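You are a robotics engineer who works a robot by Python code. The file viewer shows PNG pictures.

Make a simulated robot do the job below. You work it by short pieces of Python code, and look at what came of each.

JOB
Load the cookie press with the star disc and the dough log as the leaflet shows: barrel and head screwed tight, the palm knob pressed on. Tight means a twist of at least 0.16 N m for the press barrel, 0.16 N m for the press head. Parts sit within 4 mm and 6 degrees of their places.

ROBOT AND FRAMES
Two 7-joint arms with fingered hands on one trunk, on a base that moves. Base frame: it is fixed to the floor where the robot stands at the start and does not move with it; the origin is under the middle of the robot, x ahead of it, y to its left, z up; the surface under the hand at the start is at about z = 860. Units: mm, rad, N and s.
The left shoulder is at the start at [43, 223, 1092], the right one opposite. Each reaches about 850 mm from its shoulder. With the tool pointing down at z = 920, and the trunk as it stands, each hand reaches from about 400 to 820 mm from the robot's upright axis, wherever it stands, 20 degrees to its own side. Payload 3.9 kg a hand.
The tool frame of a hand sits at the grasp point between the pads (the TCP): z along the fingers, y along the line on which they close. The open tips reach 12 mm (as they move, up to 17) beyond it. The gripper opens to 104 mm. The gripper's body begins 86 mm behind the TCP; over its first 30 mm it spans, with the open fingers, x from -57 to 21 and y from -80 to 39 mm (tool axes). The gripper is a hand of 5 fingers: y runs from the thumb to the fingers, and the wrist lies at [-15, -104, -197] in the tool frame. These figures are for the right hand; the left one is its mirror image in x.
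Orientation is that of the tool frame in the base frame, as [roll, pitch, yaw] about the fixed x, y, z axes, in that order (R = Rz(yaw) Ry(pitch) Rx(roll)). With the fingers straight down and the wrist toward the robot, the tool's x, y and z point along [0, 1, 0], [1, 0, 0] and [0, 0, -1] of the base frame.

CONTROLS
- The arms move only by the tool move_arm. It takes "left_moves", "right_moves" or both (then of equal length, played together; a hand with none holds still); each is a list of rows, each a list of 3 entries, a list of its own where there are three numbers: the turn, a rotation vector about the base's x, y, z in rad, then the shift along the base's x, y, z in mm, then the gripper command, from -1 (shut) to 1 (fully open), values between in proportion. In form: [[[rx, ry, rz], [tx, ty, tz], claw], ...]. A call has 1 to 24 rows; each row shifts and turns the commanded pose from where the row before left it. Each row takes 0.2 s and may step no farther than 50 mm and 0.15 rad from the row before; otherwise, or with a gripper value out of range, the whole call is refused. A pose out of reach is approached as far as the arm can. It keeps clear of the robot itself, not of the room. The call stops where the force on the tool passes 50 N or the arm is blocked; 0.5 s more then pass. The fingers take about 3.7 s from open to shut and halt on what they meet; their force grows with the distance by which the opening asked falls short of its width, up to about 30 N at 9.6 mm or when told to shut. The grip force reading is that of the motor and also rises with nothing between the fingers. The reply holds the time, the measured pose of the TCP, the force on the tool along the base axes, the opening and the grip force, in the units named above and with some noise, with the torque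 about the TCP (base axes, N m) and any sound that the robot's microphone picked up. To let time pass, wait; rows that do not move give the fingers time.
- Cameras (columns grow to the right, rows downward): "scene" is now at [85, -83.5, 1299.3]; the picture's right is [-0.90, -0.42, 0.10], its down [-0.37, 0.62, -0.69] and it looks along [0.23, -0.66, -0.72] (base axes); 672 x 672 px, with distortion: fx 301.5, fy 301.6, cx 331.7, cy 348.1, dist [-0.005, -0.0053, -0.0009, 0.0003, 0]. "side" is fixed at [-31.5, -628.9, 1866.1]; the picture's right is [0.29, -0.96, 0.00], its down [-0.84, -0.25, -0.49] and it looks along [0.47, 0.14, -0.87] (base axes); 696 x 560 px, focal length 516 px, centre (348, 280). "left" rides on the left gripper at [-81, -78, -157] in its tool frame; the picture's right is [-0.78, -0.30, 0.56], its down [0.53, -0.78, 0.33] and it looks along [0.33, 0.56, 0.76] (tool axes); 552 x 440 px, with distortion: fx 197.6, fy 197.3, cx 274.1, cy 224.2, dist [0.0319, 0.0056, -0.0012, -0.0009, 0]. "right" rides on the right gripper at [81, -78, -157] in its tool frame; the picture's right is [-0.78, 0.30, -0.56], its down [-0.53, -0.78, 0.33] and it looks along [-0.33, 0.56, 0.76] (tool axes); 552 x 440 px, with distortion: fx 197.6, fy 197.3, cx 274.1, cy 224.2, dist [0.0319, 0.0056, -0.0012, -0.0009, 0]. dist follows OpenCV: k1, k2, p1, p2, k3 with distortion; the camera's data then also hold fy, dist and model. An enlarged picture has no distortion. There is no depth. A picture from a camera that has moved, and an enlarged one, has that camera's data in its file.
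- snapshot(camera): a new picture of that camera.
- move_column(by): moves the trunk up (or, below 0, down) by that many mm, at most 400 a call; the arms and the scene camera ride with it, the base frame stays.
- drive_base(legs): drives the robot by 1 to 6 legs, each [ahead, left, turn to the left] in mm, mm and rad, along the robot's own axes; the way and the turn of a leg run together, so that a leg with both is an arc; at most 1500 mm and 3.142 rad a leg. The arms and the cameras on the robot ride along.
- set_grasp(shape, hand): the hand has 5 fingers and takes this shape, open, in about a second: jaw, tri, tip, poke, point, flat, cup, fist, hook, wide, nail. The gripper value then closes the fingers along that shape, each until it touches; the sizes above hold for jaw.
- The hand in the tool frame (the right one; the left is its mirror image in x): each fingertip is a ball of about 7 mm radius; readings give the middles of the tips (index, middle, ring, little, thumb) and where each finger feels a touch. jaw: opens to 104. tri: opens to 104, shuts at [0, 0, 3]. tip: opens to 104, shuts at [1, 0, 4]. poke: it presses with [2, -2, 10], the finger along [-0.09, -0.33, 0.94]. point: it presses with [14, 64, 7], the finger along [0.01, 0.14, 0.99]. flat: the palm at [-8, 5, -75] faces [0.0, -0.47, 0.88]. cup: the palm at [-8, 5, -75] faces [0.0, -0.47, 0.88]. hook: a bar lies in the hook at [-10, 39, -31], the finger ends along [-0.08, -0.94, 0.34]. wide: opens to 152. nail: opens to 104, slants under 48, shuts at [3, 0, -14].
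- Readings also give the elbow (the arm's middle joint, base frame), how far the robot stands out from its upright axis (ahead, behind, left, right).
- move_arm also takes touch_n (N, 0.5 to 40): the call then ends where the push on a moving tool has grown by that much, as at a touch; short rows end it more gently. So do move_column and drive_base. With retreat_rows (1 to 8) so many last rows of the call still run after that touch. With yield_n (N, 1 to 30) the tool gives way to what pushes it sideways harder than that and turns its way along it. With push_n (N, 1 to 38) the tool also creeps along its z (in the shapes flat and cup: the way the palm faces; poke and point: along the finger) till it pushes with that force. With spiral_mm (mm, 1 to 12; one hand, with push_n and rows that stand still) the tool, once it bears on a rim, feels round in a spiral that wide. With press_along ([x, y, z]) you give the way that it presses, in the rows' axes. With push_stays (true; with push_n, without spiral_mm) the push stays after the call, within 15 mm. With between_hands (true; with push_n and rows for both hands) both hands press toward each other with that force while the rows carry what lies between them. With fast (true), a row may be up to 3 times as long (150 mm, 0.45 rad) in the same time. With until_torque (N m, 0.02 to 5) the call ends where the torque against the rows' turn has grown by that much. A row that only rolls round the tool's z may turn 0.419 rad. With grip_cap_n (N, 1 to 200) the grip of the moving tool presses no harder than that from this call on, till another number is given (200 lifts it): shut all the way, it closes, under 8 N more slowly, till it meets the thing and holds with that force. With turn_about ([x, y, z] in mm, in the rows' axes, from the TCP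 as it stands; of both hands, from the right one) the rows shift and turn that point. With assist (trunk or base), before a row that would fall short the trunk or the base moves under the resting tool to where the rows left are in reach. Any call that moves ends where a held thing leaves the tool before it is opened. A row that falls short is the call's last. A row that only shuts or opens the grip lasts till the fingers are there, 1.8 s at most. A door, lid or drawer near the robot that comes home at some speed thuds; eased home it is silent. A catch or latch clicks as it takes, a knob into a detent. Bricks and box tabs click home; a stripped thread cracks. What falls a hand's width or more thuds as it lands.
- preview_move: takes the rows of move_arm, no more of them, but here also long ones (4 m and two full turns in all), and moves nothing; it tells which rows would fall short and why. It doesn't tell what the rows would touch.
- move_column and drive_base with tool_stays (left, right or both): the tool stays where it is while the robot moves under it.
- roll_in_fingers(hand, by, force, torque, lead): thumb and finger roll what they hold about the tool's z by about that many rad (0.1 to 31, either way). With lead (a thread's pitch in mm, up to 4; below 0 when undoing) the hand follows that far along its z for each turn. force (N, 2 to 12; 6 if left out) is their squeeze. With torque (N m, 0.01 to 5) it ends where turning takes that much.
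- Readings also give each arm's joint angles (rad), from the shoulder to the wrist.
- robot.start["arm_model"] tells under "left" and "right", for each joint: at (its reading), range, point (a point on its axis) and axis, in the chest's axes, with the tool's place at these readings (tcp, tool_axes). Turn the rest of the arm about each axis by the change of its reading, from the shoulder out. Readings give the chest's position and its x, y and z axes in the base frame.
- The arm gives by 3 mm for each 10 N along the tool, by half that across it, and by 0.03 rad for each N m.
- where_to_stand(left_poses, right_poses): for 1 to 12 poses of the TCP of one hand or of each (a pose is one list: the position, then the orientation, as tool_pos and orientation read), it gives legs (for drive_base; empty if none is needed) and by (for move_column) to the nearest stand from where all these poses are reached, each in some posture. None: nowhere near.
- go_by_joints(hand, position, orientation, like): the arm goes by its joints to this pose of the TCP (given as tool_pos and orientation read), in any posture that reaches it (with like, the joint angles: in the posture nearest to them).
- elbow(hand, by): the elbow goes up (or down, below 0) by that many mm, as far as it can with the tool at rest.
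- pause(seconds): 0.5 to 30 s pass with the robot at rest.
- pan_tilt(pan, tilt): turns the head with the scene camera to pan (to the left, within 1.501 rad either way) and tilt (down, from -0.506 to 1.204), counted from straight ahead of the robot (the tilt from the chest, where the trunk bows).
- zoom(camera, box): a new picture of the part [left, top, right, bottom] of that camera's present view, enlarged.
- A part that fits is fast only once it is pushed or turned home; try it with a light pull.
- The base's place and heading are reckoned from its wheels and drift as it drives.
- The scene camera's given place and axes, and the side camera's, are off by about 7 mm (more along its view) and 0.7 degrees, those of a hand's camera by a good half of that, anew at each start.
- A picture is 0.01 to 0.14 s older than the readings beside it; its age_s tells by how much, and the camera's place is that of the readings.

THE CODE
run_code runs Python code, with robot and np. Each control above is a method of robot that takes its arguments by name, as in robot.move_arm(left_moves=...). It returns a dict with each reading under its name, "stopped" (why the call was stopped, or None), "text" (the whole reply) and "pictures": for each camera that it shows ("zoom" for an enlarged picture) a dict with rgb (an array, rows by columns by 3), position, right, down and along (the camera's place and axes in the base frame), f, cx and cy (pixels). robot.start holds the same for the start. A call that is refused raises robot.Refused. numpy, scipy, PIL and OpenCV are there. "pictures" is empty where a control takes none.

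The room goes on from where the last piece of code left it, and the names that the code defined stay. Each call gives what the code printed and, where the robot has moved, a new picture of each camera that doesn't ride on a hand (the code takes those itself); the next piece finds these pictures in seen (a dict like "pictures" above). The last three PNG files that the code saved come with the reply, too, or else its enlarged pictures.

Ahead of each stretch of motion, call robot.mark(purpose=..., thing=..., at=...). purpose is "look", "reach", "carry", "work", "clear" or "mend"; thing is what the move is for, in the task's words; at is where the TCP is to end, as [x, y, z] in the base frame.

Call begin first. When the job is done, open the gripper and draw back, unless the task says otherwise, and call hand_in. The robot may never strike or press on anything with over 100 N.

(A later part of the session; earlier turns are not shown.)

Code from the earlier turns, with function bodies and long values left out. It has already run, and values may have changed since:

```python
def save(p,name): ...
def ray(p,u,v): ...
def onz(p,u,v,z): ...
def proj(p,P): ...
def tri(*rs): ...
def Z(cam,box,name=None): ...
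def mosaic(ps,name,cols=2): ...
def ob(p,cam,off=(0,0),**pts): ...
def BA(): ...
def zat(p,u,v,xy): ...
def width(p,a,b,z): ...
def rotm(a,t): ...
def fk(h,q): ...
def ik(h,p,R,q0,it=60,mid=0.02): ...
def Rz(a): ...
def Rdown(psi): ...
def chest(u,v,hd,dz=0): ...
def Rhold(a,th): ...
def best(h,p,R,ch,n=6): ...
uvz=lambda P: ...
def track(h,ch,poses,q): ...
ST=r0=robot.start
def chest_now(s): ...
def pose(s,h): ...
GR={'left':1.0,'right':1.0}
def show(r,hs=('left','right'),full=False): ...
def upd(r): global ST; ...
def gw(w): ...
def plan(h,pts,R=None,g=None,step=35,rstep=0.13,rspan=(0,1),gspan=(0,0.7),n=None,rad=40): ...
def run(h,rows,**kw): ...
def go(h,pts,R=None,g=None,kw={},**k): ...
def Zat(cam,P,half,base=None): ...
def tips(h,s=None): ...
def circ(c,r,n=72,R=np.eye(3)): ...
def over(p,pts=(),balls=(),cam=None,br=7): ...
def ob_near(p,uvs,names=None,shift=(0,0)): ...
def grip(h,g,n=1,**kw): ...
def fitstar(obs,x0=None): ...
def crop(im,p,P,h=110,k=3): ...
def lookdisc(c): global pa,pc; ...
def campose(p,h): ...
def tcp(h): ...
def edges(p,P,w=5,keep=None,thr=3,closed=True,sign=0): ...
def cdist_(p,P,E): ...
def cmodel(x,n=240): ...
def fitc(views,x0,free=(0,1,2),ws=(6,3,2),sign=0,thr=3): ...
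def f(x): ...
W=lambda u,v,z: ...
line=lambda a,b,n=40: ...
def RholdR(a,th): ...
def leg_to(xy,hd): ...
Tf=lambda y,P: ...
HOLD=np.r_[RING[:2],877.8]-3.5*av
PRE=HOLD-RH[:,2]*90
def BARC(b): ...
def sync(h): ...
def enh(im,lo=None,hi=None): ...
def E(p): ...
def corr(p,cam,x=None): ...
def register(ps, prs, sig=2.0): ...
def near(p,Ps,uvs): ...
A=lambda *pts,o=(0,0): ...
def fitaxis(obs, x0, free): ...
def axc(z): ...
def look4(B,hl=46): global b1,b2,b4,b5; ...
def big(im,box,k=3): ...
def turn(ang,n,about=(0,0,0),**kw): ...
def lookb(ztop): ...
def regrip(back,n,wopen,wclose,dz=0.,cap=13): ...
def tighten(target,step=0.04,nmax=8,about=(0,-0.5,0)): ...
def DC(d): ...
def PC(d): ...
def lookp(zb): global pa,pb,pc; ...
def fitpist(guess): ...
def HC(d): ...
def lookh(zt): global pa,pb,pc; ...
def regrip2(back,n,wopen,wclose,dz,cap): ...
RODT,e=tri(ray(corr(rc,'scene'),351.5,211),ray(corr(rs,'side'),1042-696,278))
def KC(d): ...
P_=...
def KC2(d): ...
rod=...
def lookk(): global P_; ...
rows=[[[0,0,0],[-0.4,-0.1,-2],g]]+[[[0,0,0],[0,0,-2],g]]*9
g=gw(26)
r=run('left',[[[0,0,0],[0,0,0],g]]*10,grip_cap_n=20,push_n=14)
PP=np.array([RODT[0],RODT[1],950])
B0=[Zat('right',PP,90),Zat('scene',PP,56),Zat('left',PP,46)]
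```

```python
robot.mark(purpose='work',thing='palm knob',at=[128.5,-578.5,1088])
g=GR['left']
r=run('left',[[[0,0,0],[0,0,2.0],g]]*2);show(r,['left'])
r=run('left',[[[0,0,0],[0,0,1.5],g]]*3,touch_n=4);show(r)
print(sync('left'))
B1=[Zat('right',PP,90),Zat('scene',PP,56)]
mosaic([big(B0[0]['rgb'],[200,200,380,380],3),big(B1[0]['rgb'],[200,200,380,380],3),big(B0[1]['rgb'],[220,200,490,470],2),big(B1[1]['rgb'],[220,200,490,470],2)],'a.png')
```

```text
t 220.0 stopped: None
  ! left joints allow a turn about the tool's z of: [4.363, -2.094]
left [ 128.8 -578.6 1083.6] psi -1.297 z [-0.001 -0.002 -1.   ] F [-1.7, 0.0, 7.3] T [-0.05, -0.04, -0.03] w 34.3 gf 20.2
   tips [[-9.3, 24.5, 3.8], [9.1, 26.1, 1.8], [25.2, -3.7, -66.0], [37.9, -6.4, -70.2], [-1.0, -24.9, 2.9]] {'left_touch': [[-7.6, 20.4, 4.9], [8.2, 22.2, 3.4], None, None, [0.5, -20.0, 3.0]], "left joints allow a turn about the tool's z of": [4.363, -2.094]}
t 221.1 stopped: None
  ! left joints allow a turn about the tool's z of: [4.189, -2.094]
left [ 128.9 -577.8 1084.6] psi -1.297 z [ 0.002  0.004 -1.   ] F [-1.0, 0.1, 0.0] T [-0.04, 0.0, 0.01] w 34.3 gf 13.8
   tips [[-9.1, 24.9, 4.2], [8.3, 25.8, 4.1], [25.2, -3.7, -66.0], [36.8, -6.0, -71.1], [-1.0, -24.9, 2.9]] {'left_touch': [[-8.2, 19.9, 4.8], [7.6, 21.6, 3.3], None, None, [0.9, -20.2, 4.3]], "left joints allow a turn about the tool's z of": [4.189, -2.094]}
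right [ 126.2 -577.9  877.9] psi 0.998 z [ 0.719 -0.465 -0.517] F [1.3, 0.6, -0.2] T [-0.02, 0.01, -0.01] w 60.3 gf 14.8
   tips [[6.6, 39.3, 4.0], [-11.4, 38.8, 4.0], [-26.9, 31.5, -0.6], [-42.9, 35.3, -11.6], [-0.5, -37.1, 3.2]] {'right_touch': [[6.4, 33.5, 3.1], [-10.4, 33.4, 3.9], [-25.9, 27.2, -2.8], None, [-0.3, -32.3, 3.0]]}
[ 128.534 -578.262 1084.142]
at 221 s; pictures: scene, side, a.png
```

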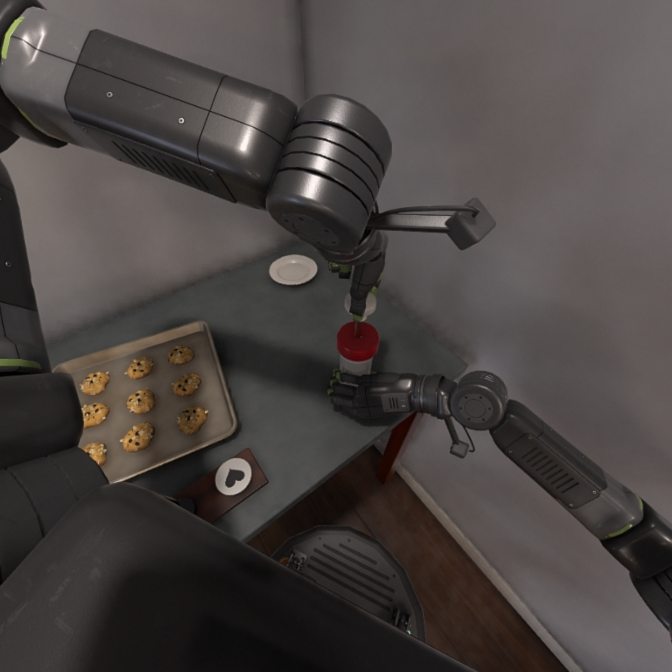

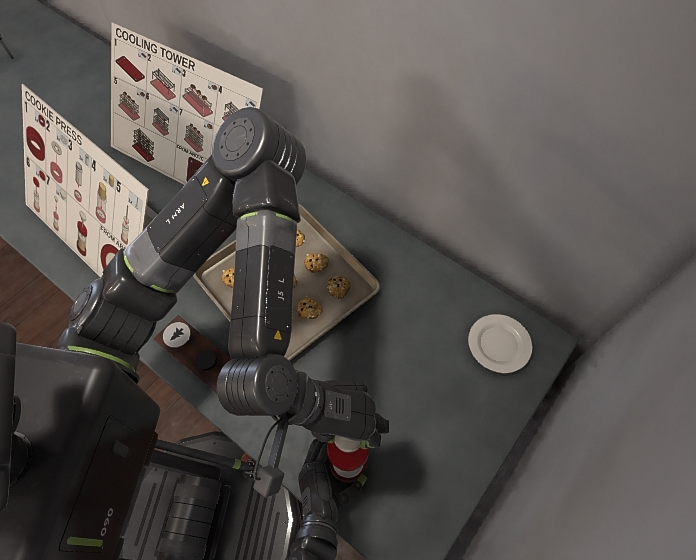

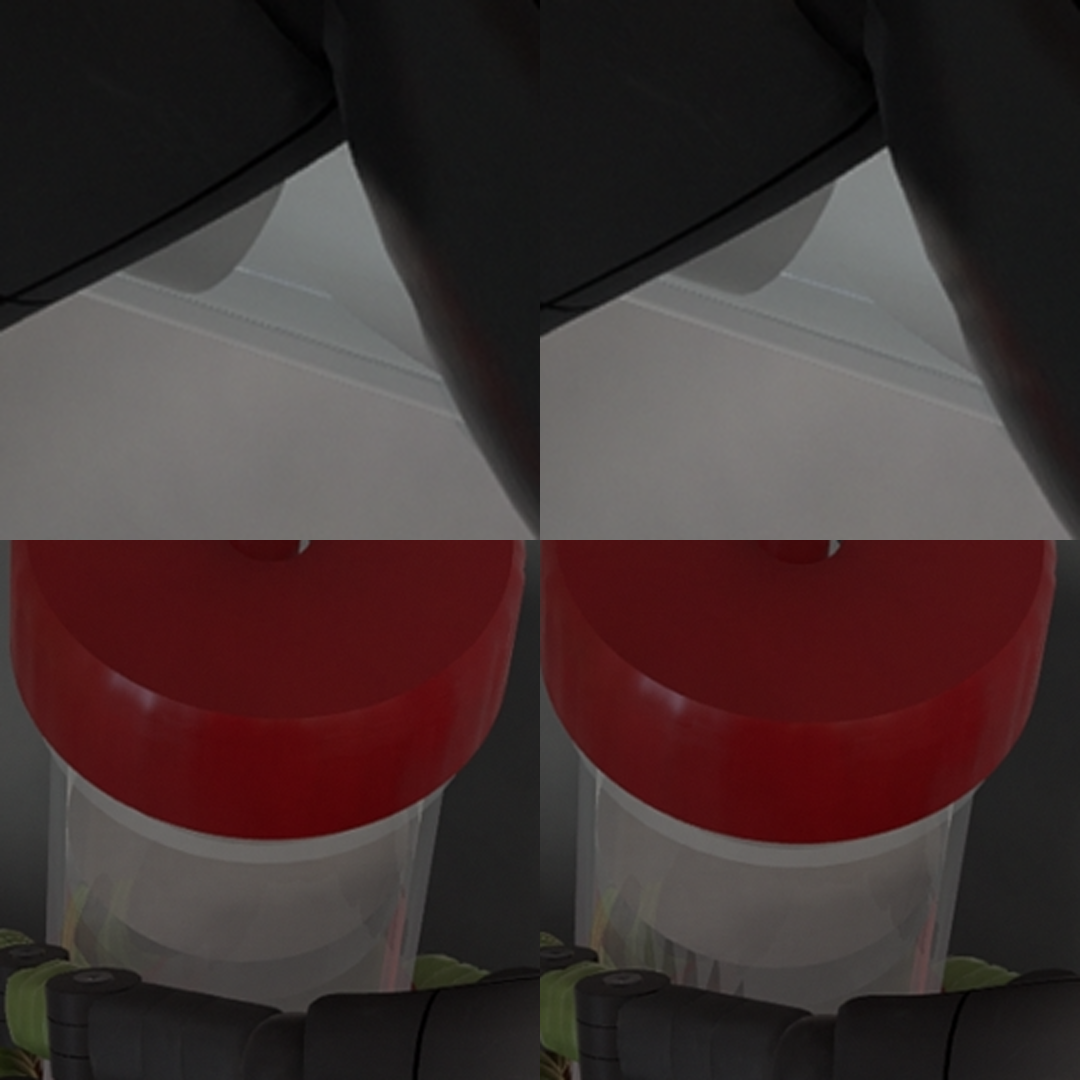

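```python
g=GR['left']
r=run('left',[[[0,0,0],[0,0,2],g]]*2,touch_n=4);show(r,['left'])
print(sync('left'))
B2=[Zat('right',PP,90),Zat('scene',PP,56)]
mosaic([big(B0[0]['rgb'],[200,200,380,380],3),big(B2[0]['rgb'],[200,200,380,380],3),big(B0[1]['rgb'],[220,200,490,470],2),big(B2[1]['rgb'],[220,200,490,470],2)],'a.png')
```

```text
t 221.8 stopped: None
  ! left joints allow a turn about the tool's z of: [4.189, -2.094]
left [ 129.2 -579.1 1088. ] psi -1.297 z [-0.     0.004 -1.   ] F [0.1, -0.3, -0.1] T [-0.03, 0.02, 0.01] w 34.9 gf 14.4
   tips [[-9.1, 24.9, 4.2], [8.3, 25.8, 4.1], [25.2, -3.7, -66.0], [36.8, -6.0, -71.1], [-0.1, -24.6, 2.3]] {'left_touch': [[-6.8, 19.4, 5.4], [8.1, 21.8, 4.4], None, None, [0.7, -20.0, 3.8]], "left joints allow a turn about the tool's z of": [4.189, -2.094]}
[ 128.612 -578.798 1087.659]
at 222 s; pictures: scene, side, a.png
```

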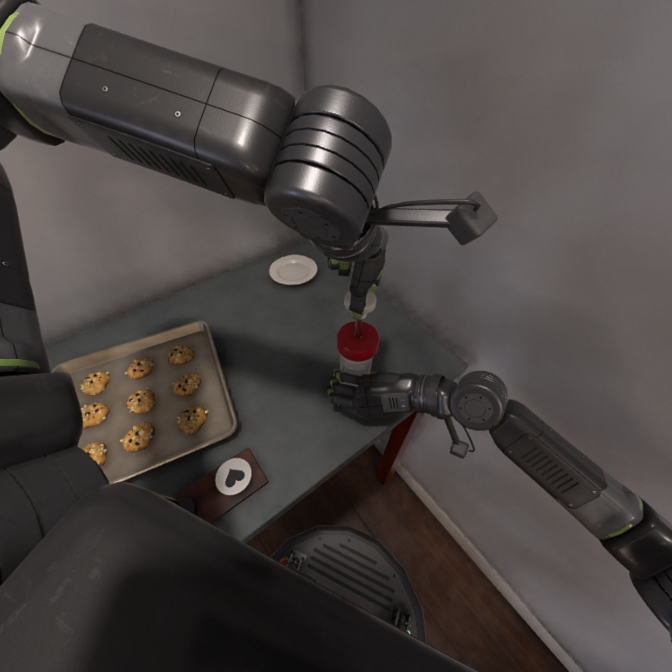

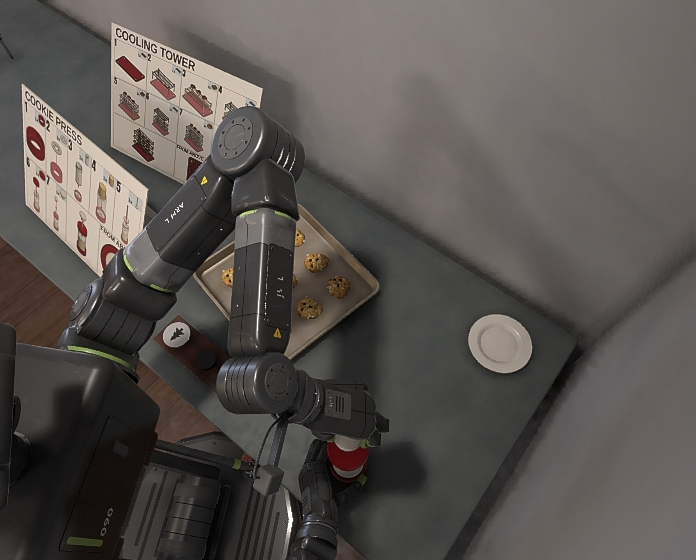

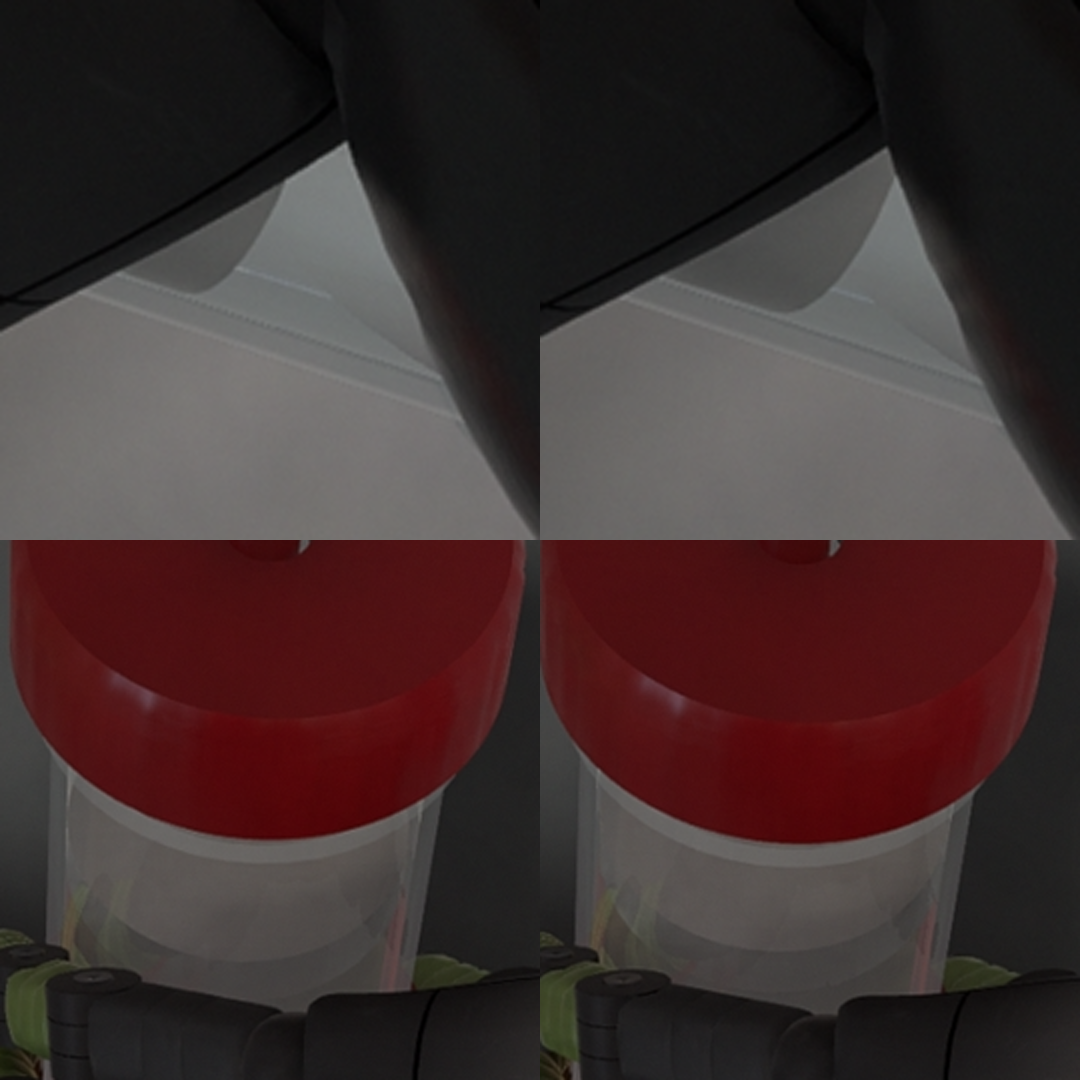

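```python
robot.mark(purpose='work',thing='palm knob',at=[128.6,-578.6,1083.3])
g=GR['left']
r=run('left',[[[0,0,0],[0,0,-2],g]]*5,touch_n=3);show(r,['left'])
if r['stopped']:
    robot.mark(purpose='clear',thing='palm knob',at=[230,-500,1160])
    r=run('left',[[[0,0,0],[0,0,0],gw(62)]]);show(r,['left'])
    p0=sync('left')
    L=plan('left',[p0+[0,0,60],[230,-500,1160]],None,gw(80),step=25,rad=30,gspan=(0,0.5))
    print(len(L),robot.preview_move(left_moves=L)['text'])
B3=[Zat('right',PP,90),Zat('scene',RODT,56),Zat('left',RODT,90)]
mosaic([big(B0[0]['rgb'],[200,200,380,380],3),big(B3[0]['rgb'],[200,200,380,380],3),B3[1],B3[2]],'a.png')
print(PRE,HOLD)
```

```text
t 223.3 stopped: stopped in row 5 (left hand): the force on the tool changed by as much as was asked; the commanded pose now lies on the row's line, as far along as the tool got
  ! left joints allow a turn about the tool's z of: [4.189, -2.094]
  ! stopped in row 5 (left hand): the force on the tool changed by as much as was asked; the commanded pose now lies on the row's line, as far along as the tool got
left [ 130.  -578.5 1084.8] psi -1.297 z [ 0.001  0.002 -1.   ] F [-1.0, 0.0, 1.1] T [-0.03, 0.05, 0.0] w 34.7 gf 18.2
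   tips [[-7.8, 25.5, 4.0], [8.3, 25.8, 4.1], [25.2, -3.7, -66.0], [36.8, -6.0, -71.1], [0.5, -23.9, 3.1]] {'left_touch': [[-6.6, 21.0, 4.9], [7.6, 22.6, 4.2], None, None, [1.1, -18.3, 2.9]], "left joints allow a turn about the tool's z of": [4.189, -2.094]}
t 225.0 stopped: None
  ! left joints allow a turn about the tool's z of: [4.189, -2.094]
left [ 130.3 -578.5 1084.5] psi -1.297 z [-0.     0.004 -1.   ] F [-0.3, -0.7, -0.5] T [0.0, 0.01, 0.03] w 61.2 gf 0.0
   tips [[-8.7, 38.2, 3.5], [9.0, 38.8, 3.7], [25.1, -6.7, -56.4], [36.2, -9.4, -63.2], [0.0, -39.1, 3.7]] {'left_mean force': [-0.18, -0.06, 0.25], "left joints allow a turn about the tool's z of": [4.189, -2.094]}
9 every row is in reach
left fingertips at the last pose, as now bent (base frame): [[232.0, -539.0, 1156.0], [249.0, -534.0, 1156.0], [252.0, -486.0, 1216.0], [263.0, -482.0, 1223.0], [220.0, -462.0, 1157.0]]
[  61.883 -535.988  924.134] [ 126.924 -577.495  877.8  ]
at 225 s; pictures: scene, side, a.png
```

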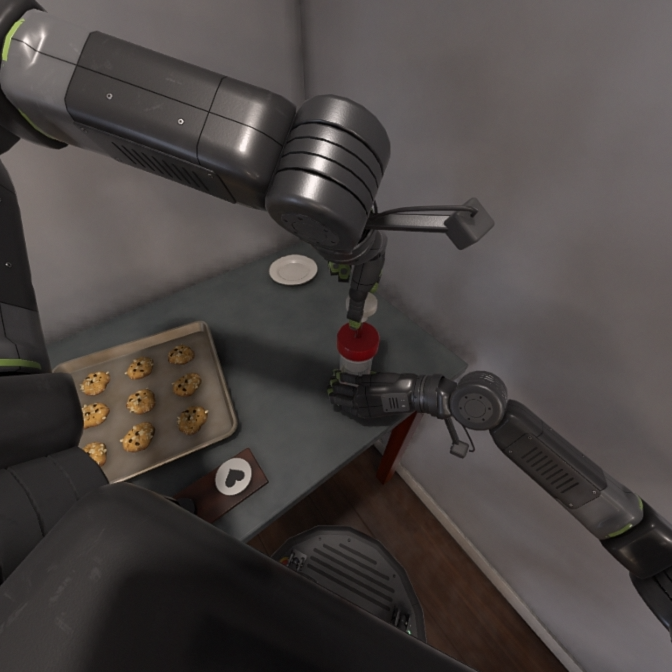

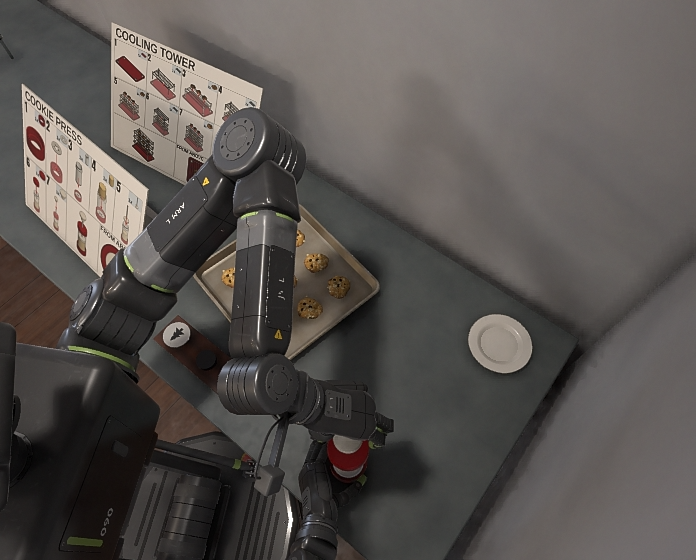

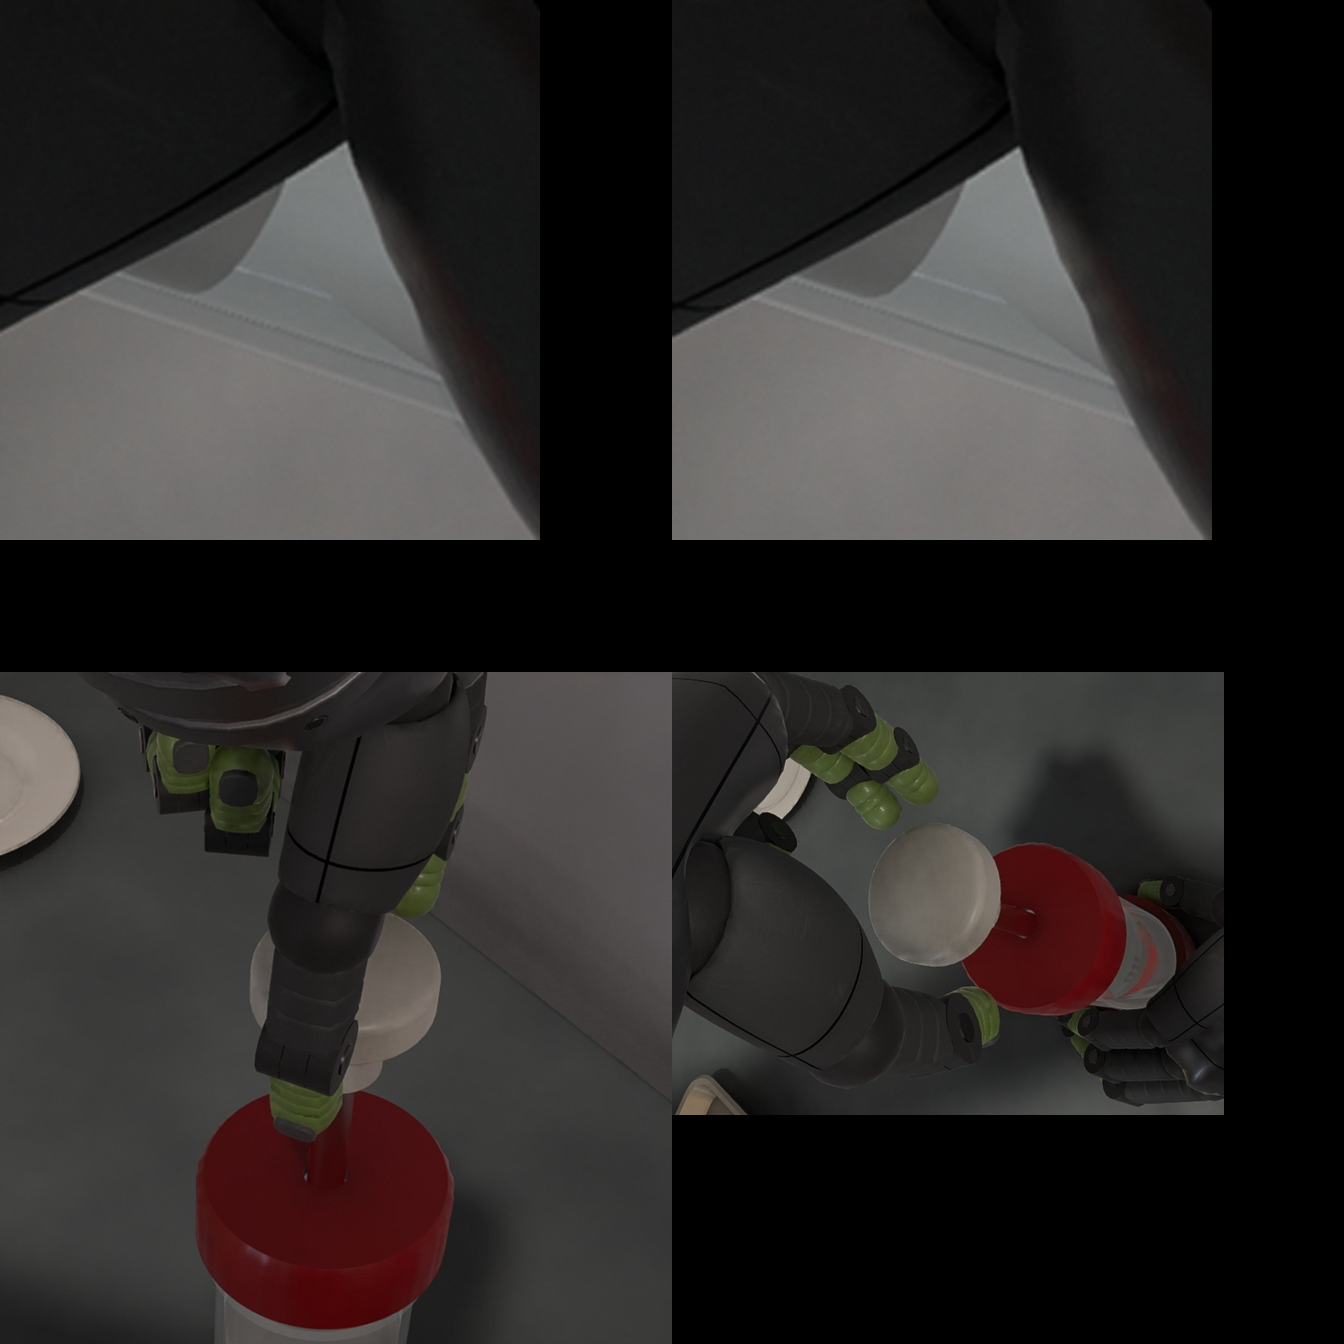

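```python
robot.mark(purpose='clear',thing='palm knob',at=[260,-545,1150])
p0=sync('left')
L=plan('left',[p0+[0,0,62],[260,-545,1150]],None,1.0,step=25,rad=28,gspan=(0,0.8))
n=len(L)
gs=np.linspace(GR['right'],gw(88),n+1)[1:]
Rr=[[[0,0,0],[0,0,0],float(x)] for x in gs]
pv=robot.preview_move(left_moves=L,right_moves=Rr)['text'];print(n,pv)
if 'every row is in reach' in pv:
    r=upd(robot.move_arm(left_moves=L,right_moves=Rr));GR['left']=L[-1][2];GR['right']=Rr[-1][2];show(r,full=True)
p0=sync('right');zR=pose(ST,'right')[1][:,2]
print(uvz(p0),uvz(p0-90*zR),uvz(p0-140*zR))
mosaic([Zat('scene',PP,80),Zat('side',PP,70),Zat('left',PP,90),Zat('right',[130,-578,890],130)],'a.png')
```

```text
10 every row is in reach
left fingertips at the last pose, as now bent (base frame): [[262.0, -584.0, 1146.0], [279.0, -579.0, 1146.0], [282.0, -531.0, 1206.0], [293.0, -527.0, 1213.0], [250.0, -507.0, 1147.0]]
right fingertips at the last pose, as now bent (base frame): [[148.0, -546.0, 871.0], [156.0, -550.0, 885.0], [156.0, -559.0, 901.0], [156.0, -555.0, 921.0], [109.0, -611.0, 877.0]]
t 228.3 stopped: None
  ! left joints allow a turn about the tool's z of: [3.84, -2.269]
  ! right joints allow a turn about the tool's z of: [1.745, -3.84]
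left [ 259.4 -543.7 1150.5] psi -1.297 z [-0.     0.004 -1.   ] F [0.4, 0.6, 0.4] T [0.0, 0.0, -0.02] w 102.8 gf 0.1
   tips [[-9.1, 59.4, 3.3], [8.2, 57.6, 4.7], [25.0, -6.9, -54.9], [36.0, -7.9, -62.8], [0.4, -60.1, 1.6]] {"left joints allow a turn about the tool's z of": [3.84, -2.269]}
   q [2.501, 1.141, -1.857, 2.255, 1.573, -1.531, 1.206] elbow uvz [ 546.  -70. 1284.] chest [-46.7, -193.2, 1168.0]
right [ 126.8 -578.6  878.4] psi 1.000 z [ 0.72  -0.463 -0.517] F [0.0, 0.7, -0.2] T [-0.03, 0.0, -0.01] w 88.0 gf 0.1
   tips [[6.5, 51.0, 3.4], [-10.9, 51.3, 4.5], [-27.8, 50.8, 0.5], [-43.5, 50.3, -14.9], [-0.5, -52.4, 3.5]] {"right joints allow a turn about the tool's z of": [1.745, -3.84]}
   q [0.798, 0.436, -1.148, 1.855, 1.422, -0.721, -1.827] elbow uvz [-156. -589.  951.] chest [-46.7, -193.2, 1168.0]
[ 327. -494.  878.] [ 251. -479.  924.] [ 209. -470.  950.]
at 228 s; pictures: scene, side, a.png
```

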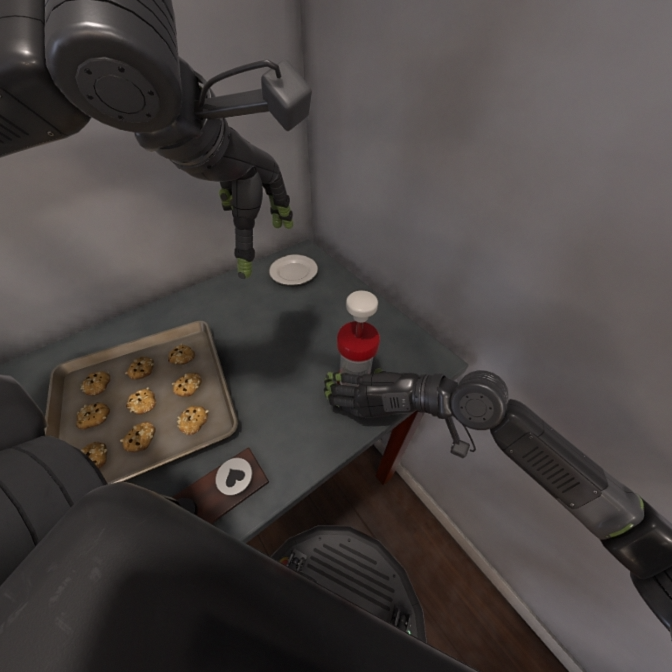

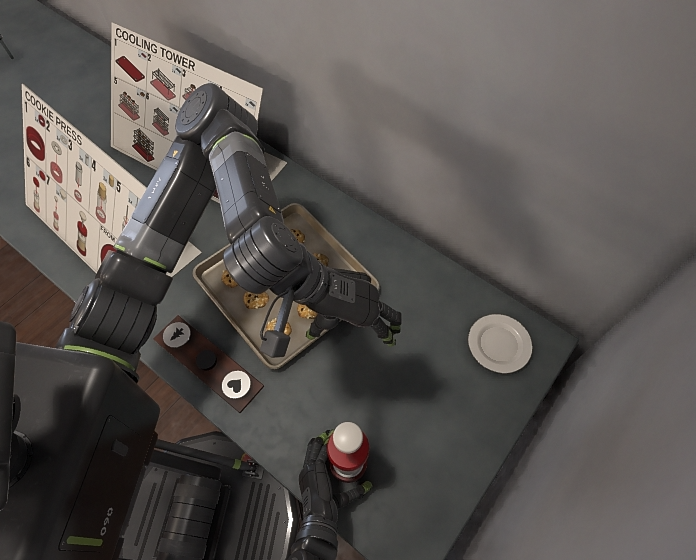

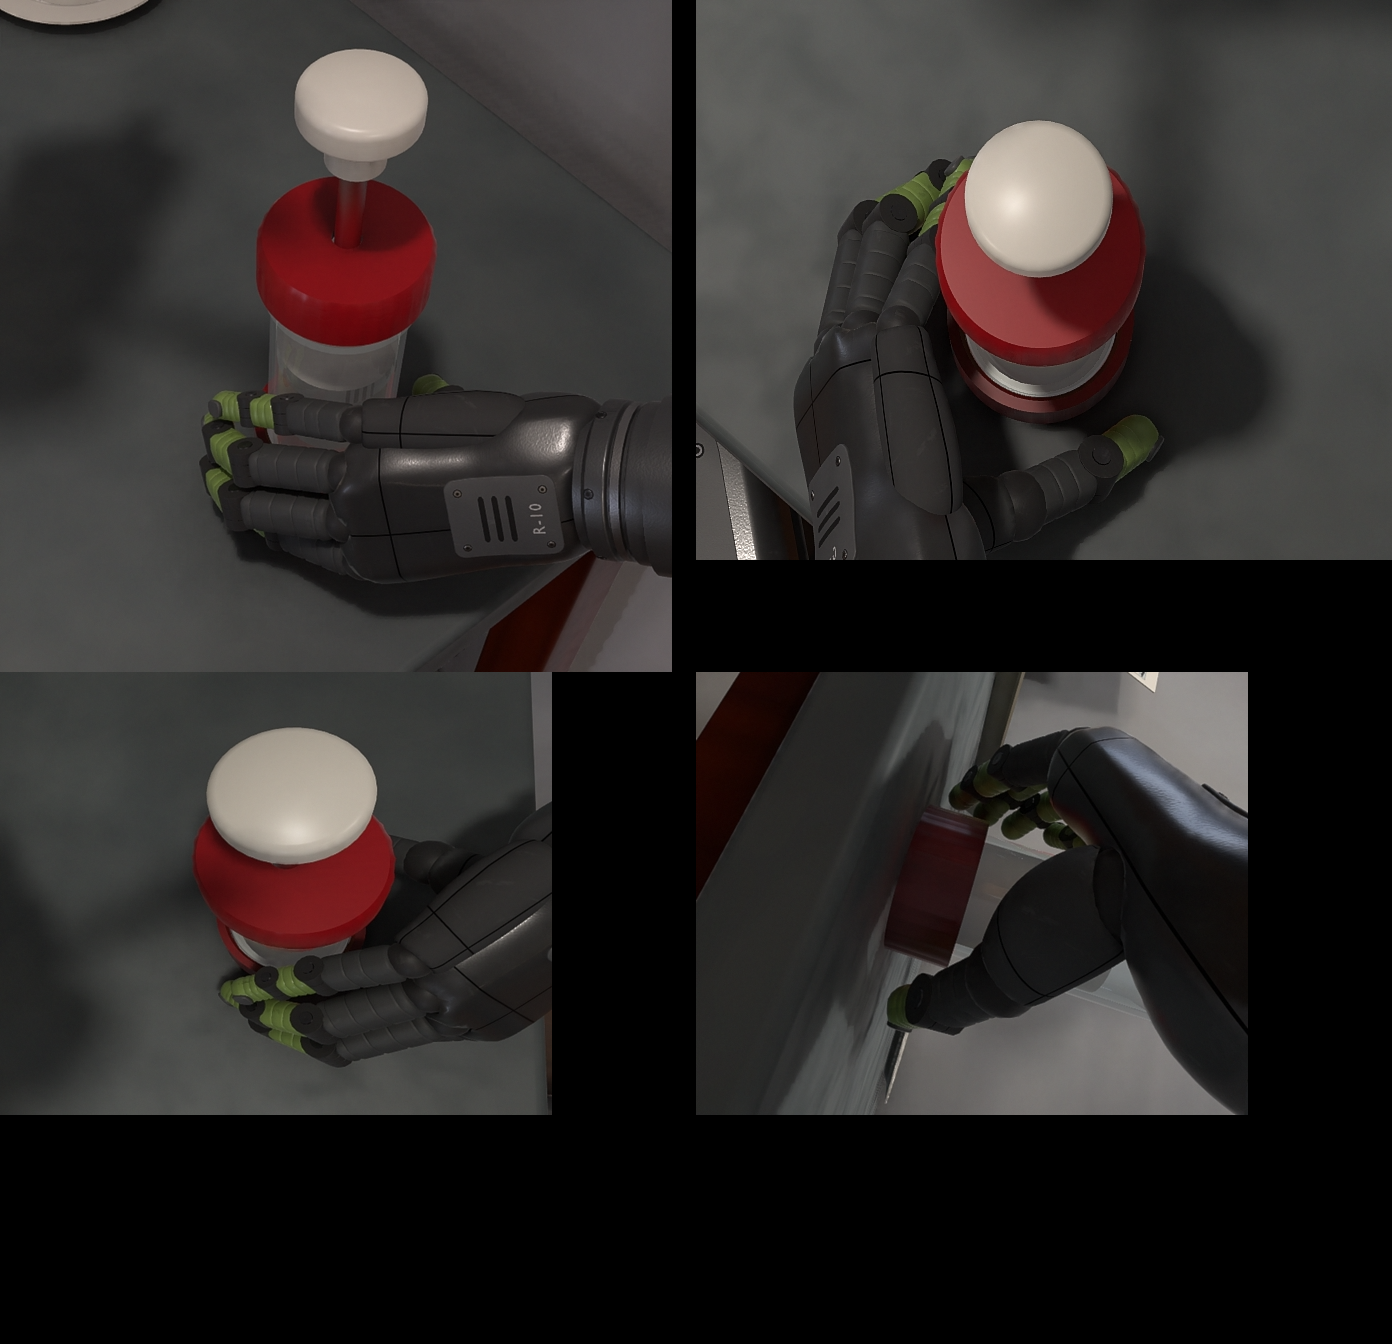

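```python
p0=sync('right')
END=p0-155*zR+np.array([0.367,0.93,0])*20
robot.mark(purpose='clear',thing='cookie press',at=list(map(float,END)))
Rr=plan('right',[p0-90*zR,END],None,1.0,step=20,rad=30,gspan=(0,0.5))
pv=robot.preview_move(right_moves=Rr)['text'];print(len(Rr),pv,uvz(END))
if 'every row is in reach' in pv:
    r=run('right',Rr);show(r,full=True)
F_=[Zat('scene',PP+[0,0,30],70),Zat('side',PP,58),Zat('left',PP+[0,0,40],60),Zat('right',[130,-578,930],110)]
mosaic(F_,'a.png')
```

```text
10 every row is in reach
right fingertips at the last pose, as now bent (base frame): [[50.0, -445.0, 951.0], [58.0, -450.0, 965.0], [62.0, -452.0, 981.0], [57.0, -451.0, 1003.0], [-4.0, -533.0, 957.0]] [ 197. -448.  958.]
t 230.9 stopped: None
  ! right joints allow a turn about the tool's z of: [1.92, -2.443]
left [ 259.  -543.2 1150.7] psi -1.297 z [ 0.001  0.002 -1.   ] F [-0.6, -0.3, -0.4] T [-0.04, -0.02, -0.01] w 102.8 gf 0.0
   tips [[-9.1, 59.4, 3.3], [8.2, 57.6, 4.7], [25.0, -6.9, -54.9], [36.0, -7.9, -62.8], [0.4, -60.1, 1.6]] {}
   q [2.501, 1.143, -1.857, 2.255, 1.573, -1.531, 1.206] elbow uvz [ 546.  -70. 1284.] chest [-46.7, -192.5, 1168.9]
right [  22.2 -488.3  958.1] psi 0.998 z [ 0.719 -0.465 -0.517] F [-0.4, -0.2, -0.1] T [0.01, 0.01, -0.01] w 96.3 gf 0.1
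   tips [[6.0, 53.8, 4.1], [-11.1, 59.2, 4.1], [-28.0, 60.2, 0.5], [-41.9, 57.0, -19.6], [0.5, -59.8, 1.4]] {"right joints allow a turn about the tool's z of": [1.92, -2.443]}
   q [0.747, 0.796, -1.04, 2.421, 1.328, -0.761, -1.496] elbow uvz [-263. -591.  990.] chest [-46.7, -192.5, 1168.9]
at 232 s; pictures: scene, side, a.png
```

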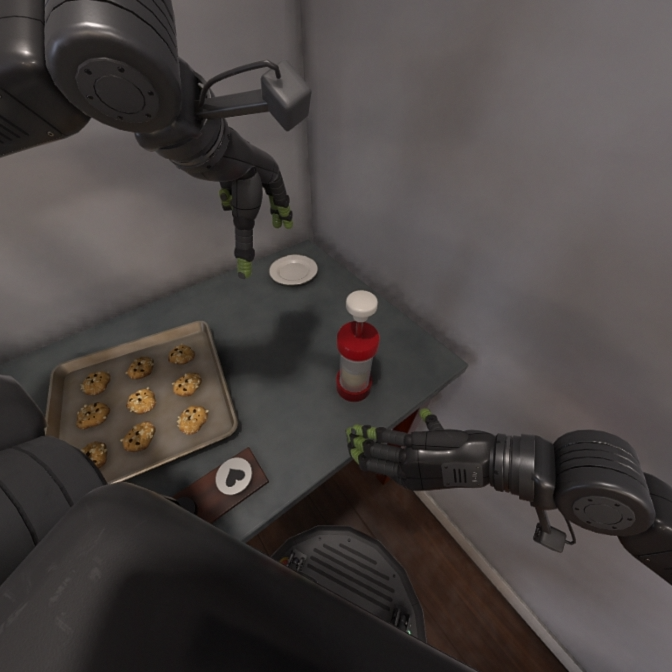

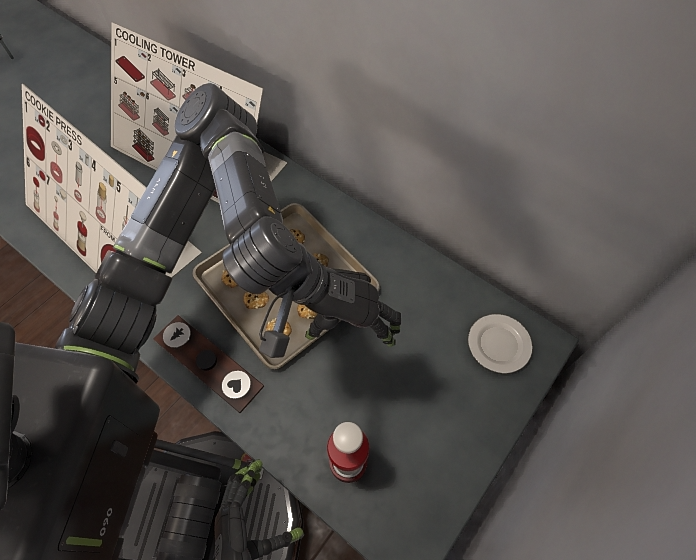

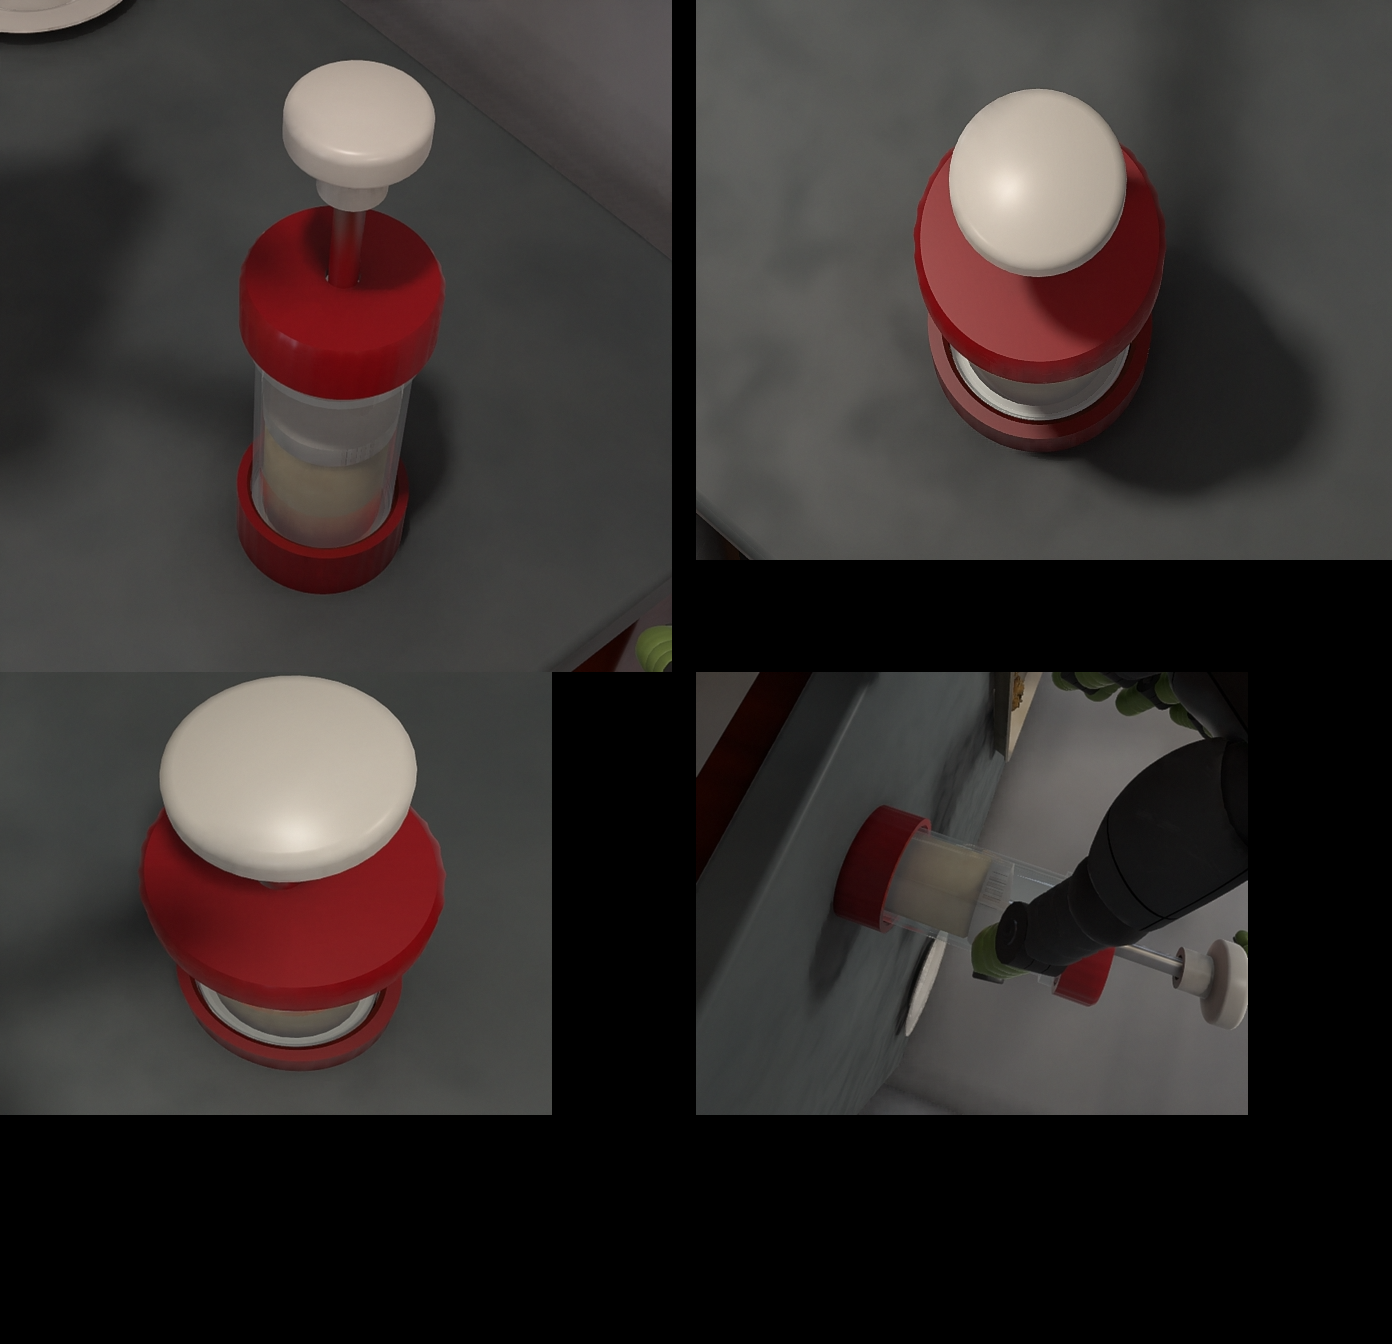

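```python
a=Zat('right',[130.9,-578.5,1040],55);b=Zat('right',[130.9,-578.5,905],50)
foot=np.array([RODT[0],RODT[1],1055.5])
s=Zat('scene',RODT,56)
now=robot.snapshot(camera='side')['pictures']['side']['rgb'];st=robot.start['pictures']['side']['rgb']
mosaic([a,b,over(s,KC2(foot)+rod),((now.astype(float)+st)/2).astype(np.uint8)],'a.png')
```

```text
at 234 s; pictures: a.png
```

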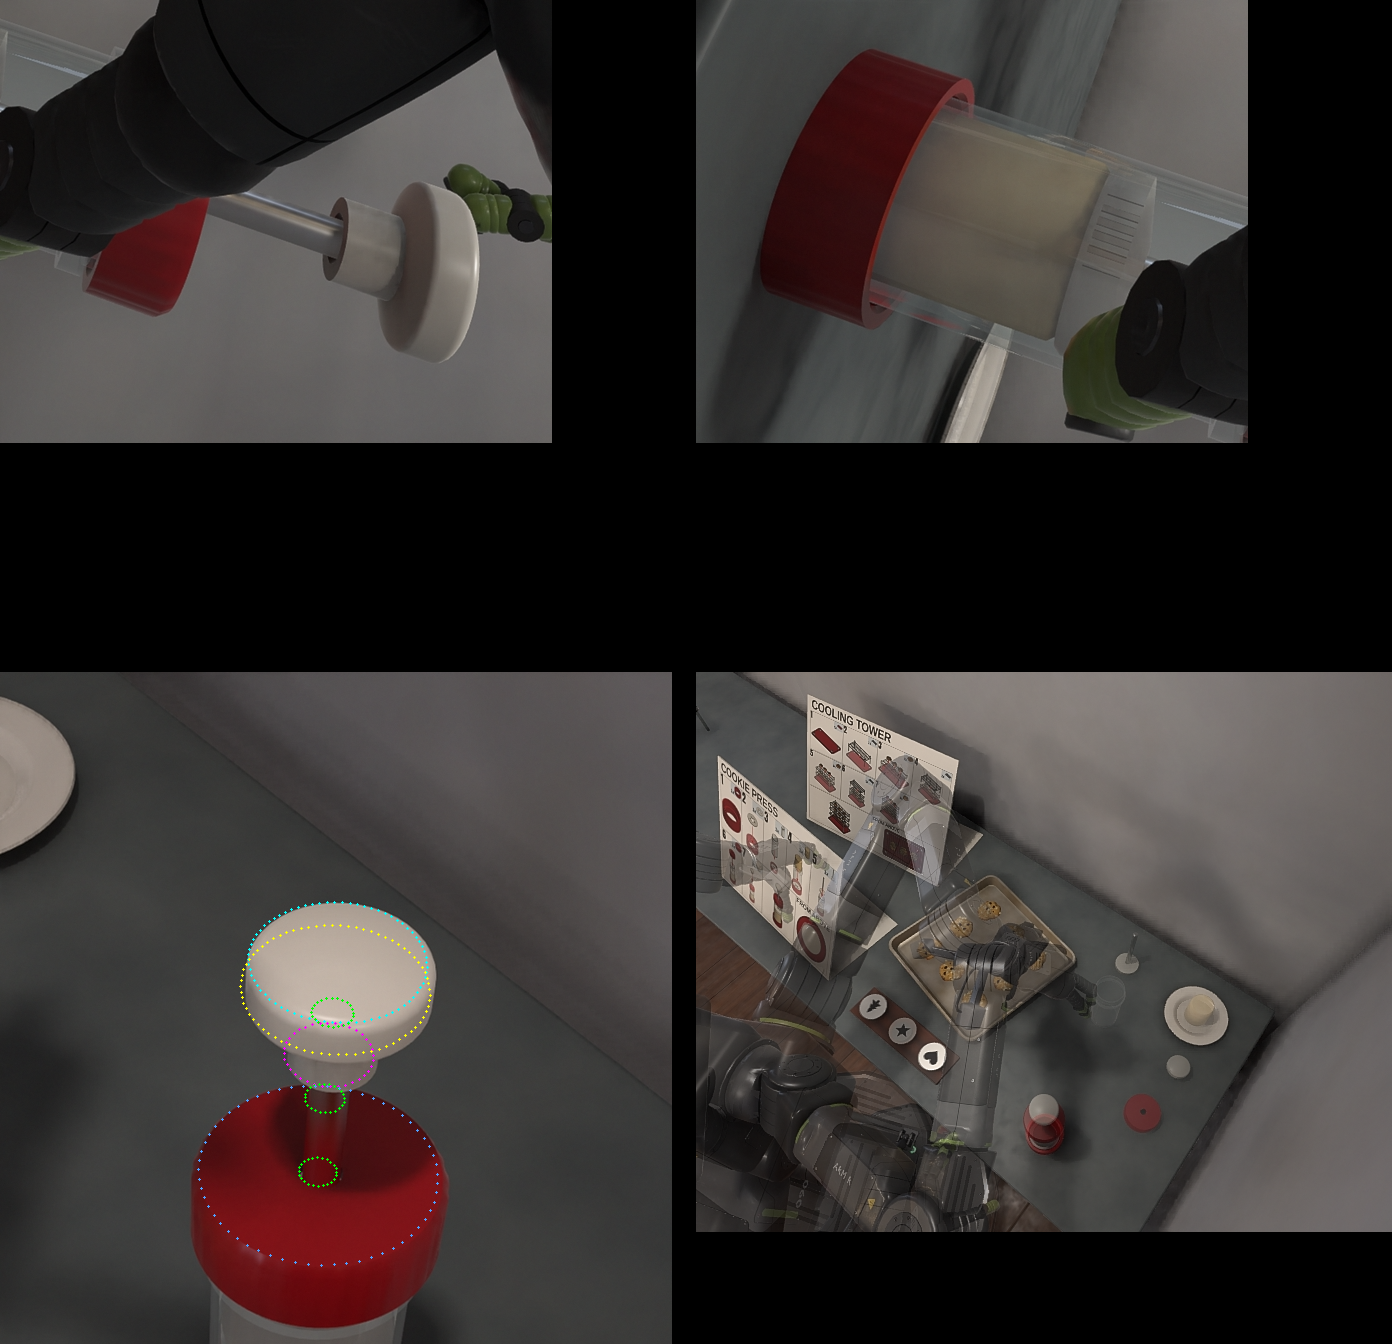

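Request:
hand_in()

```text
Handed in.
```

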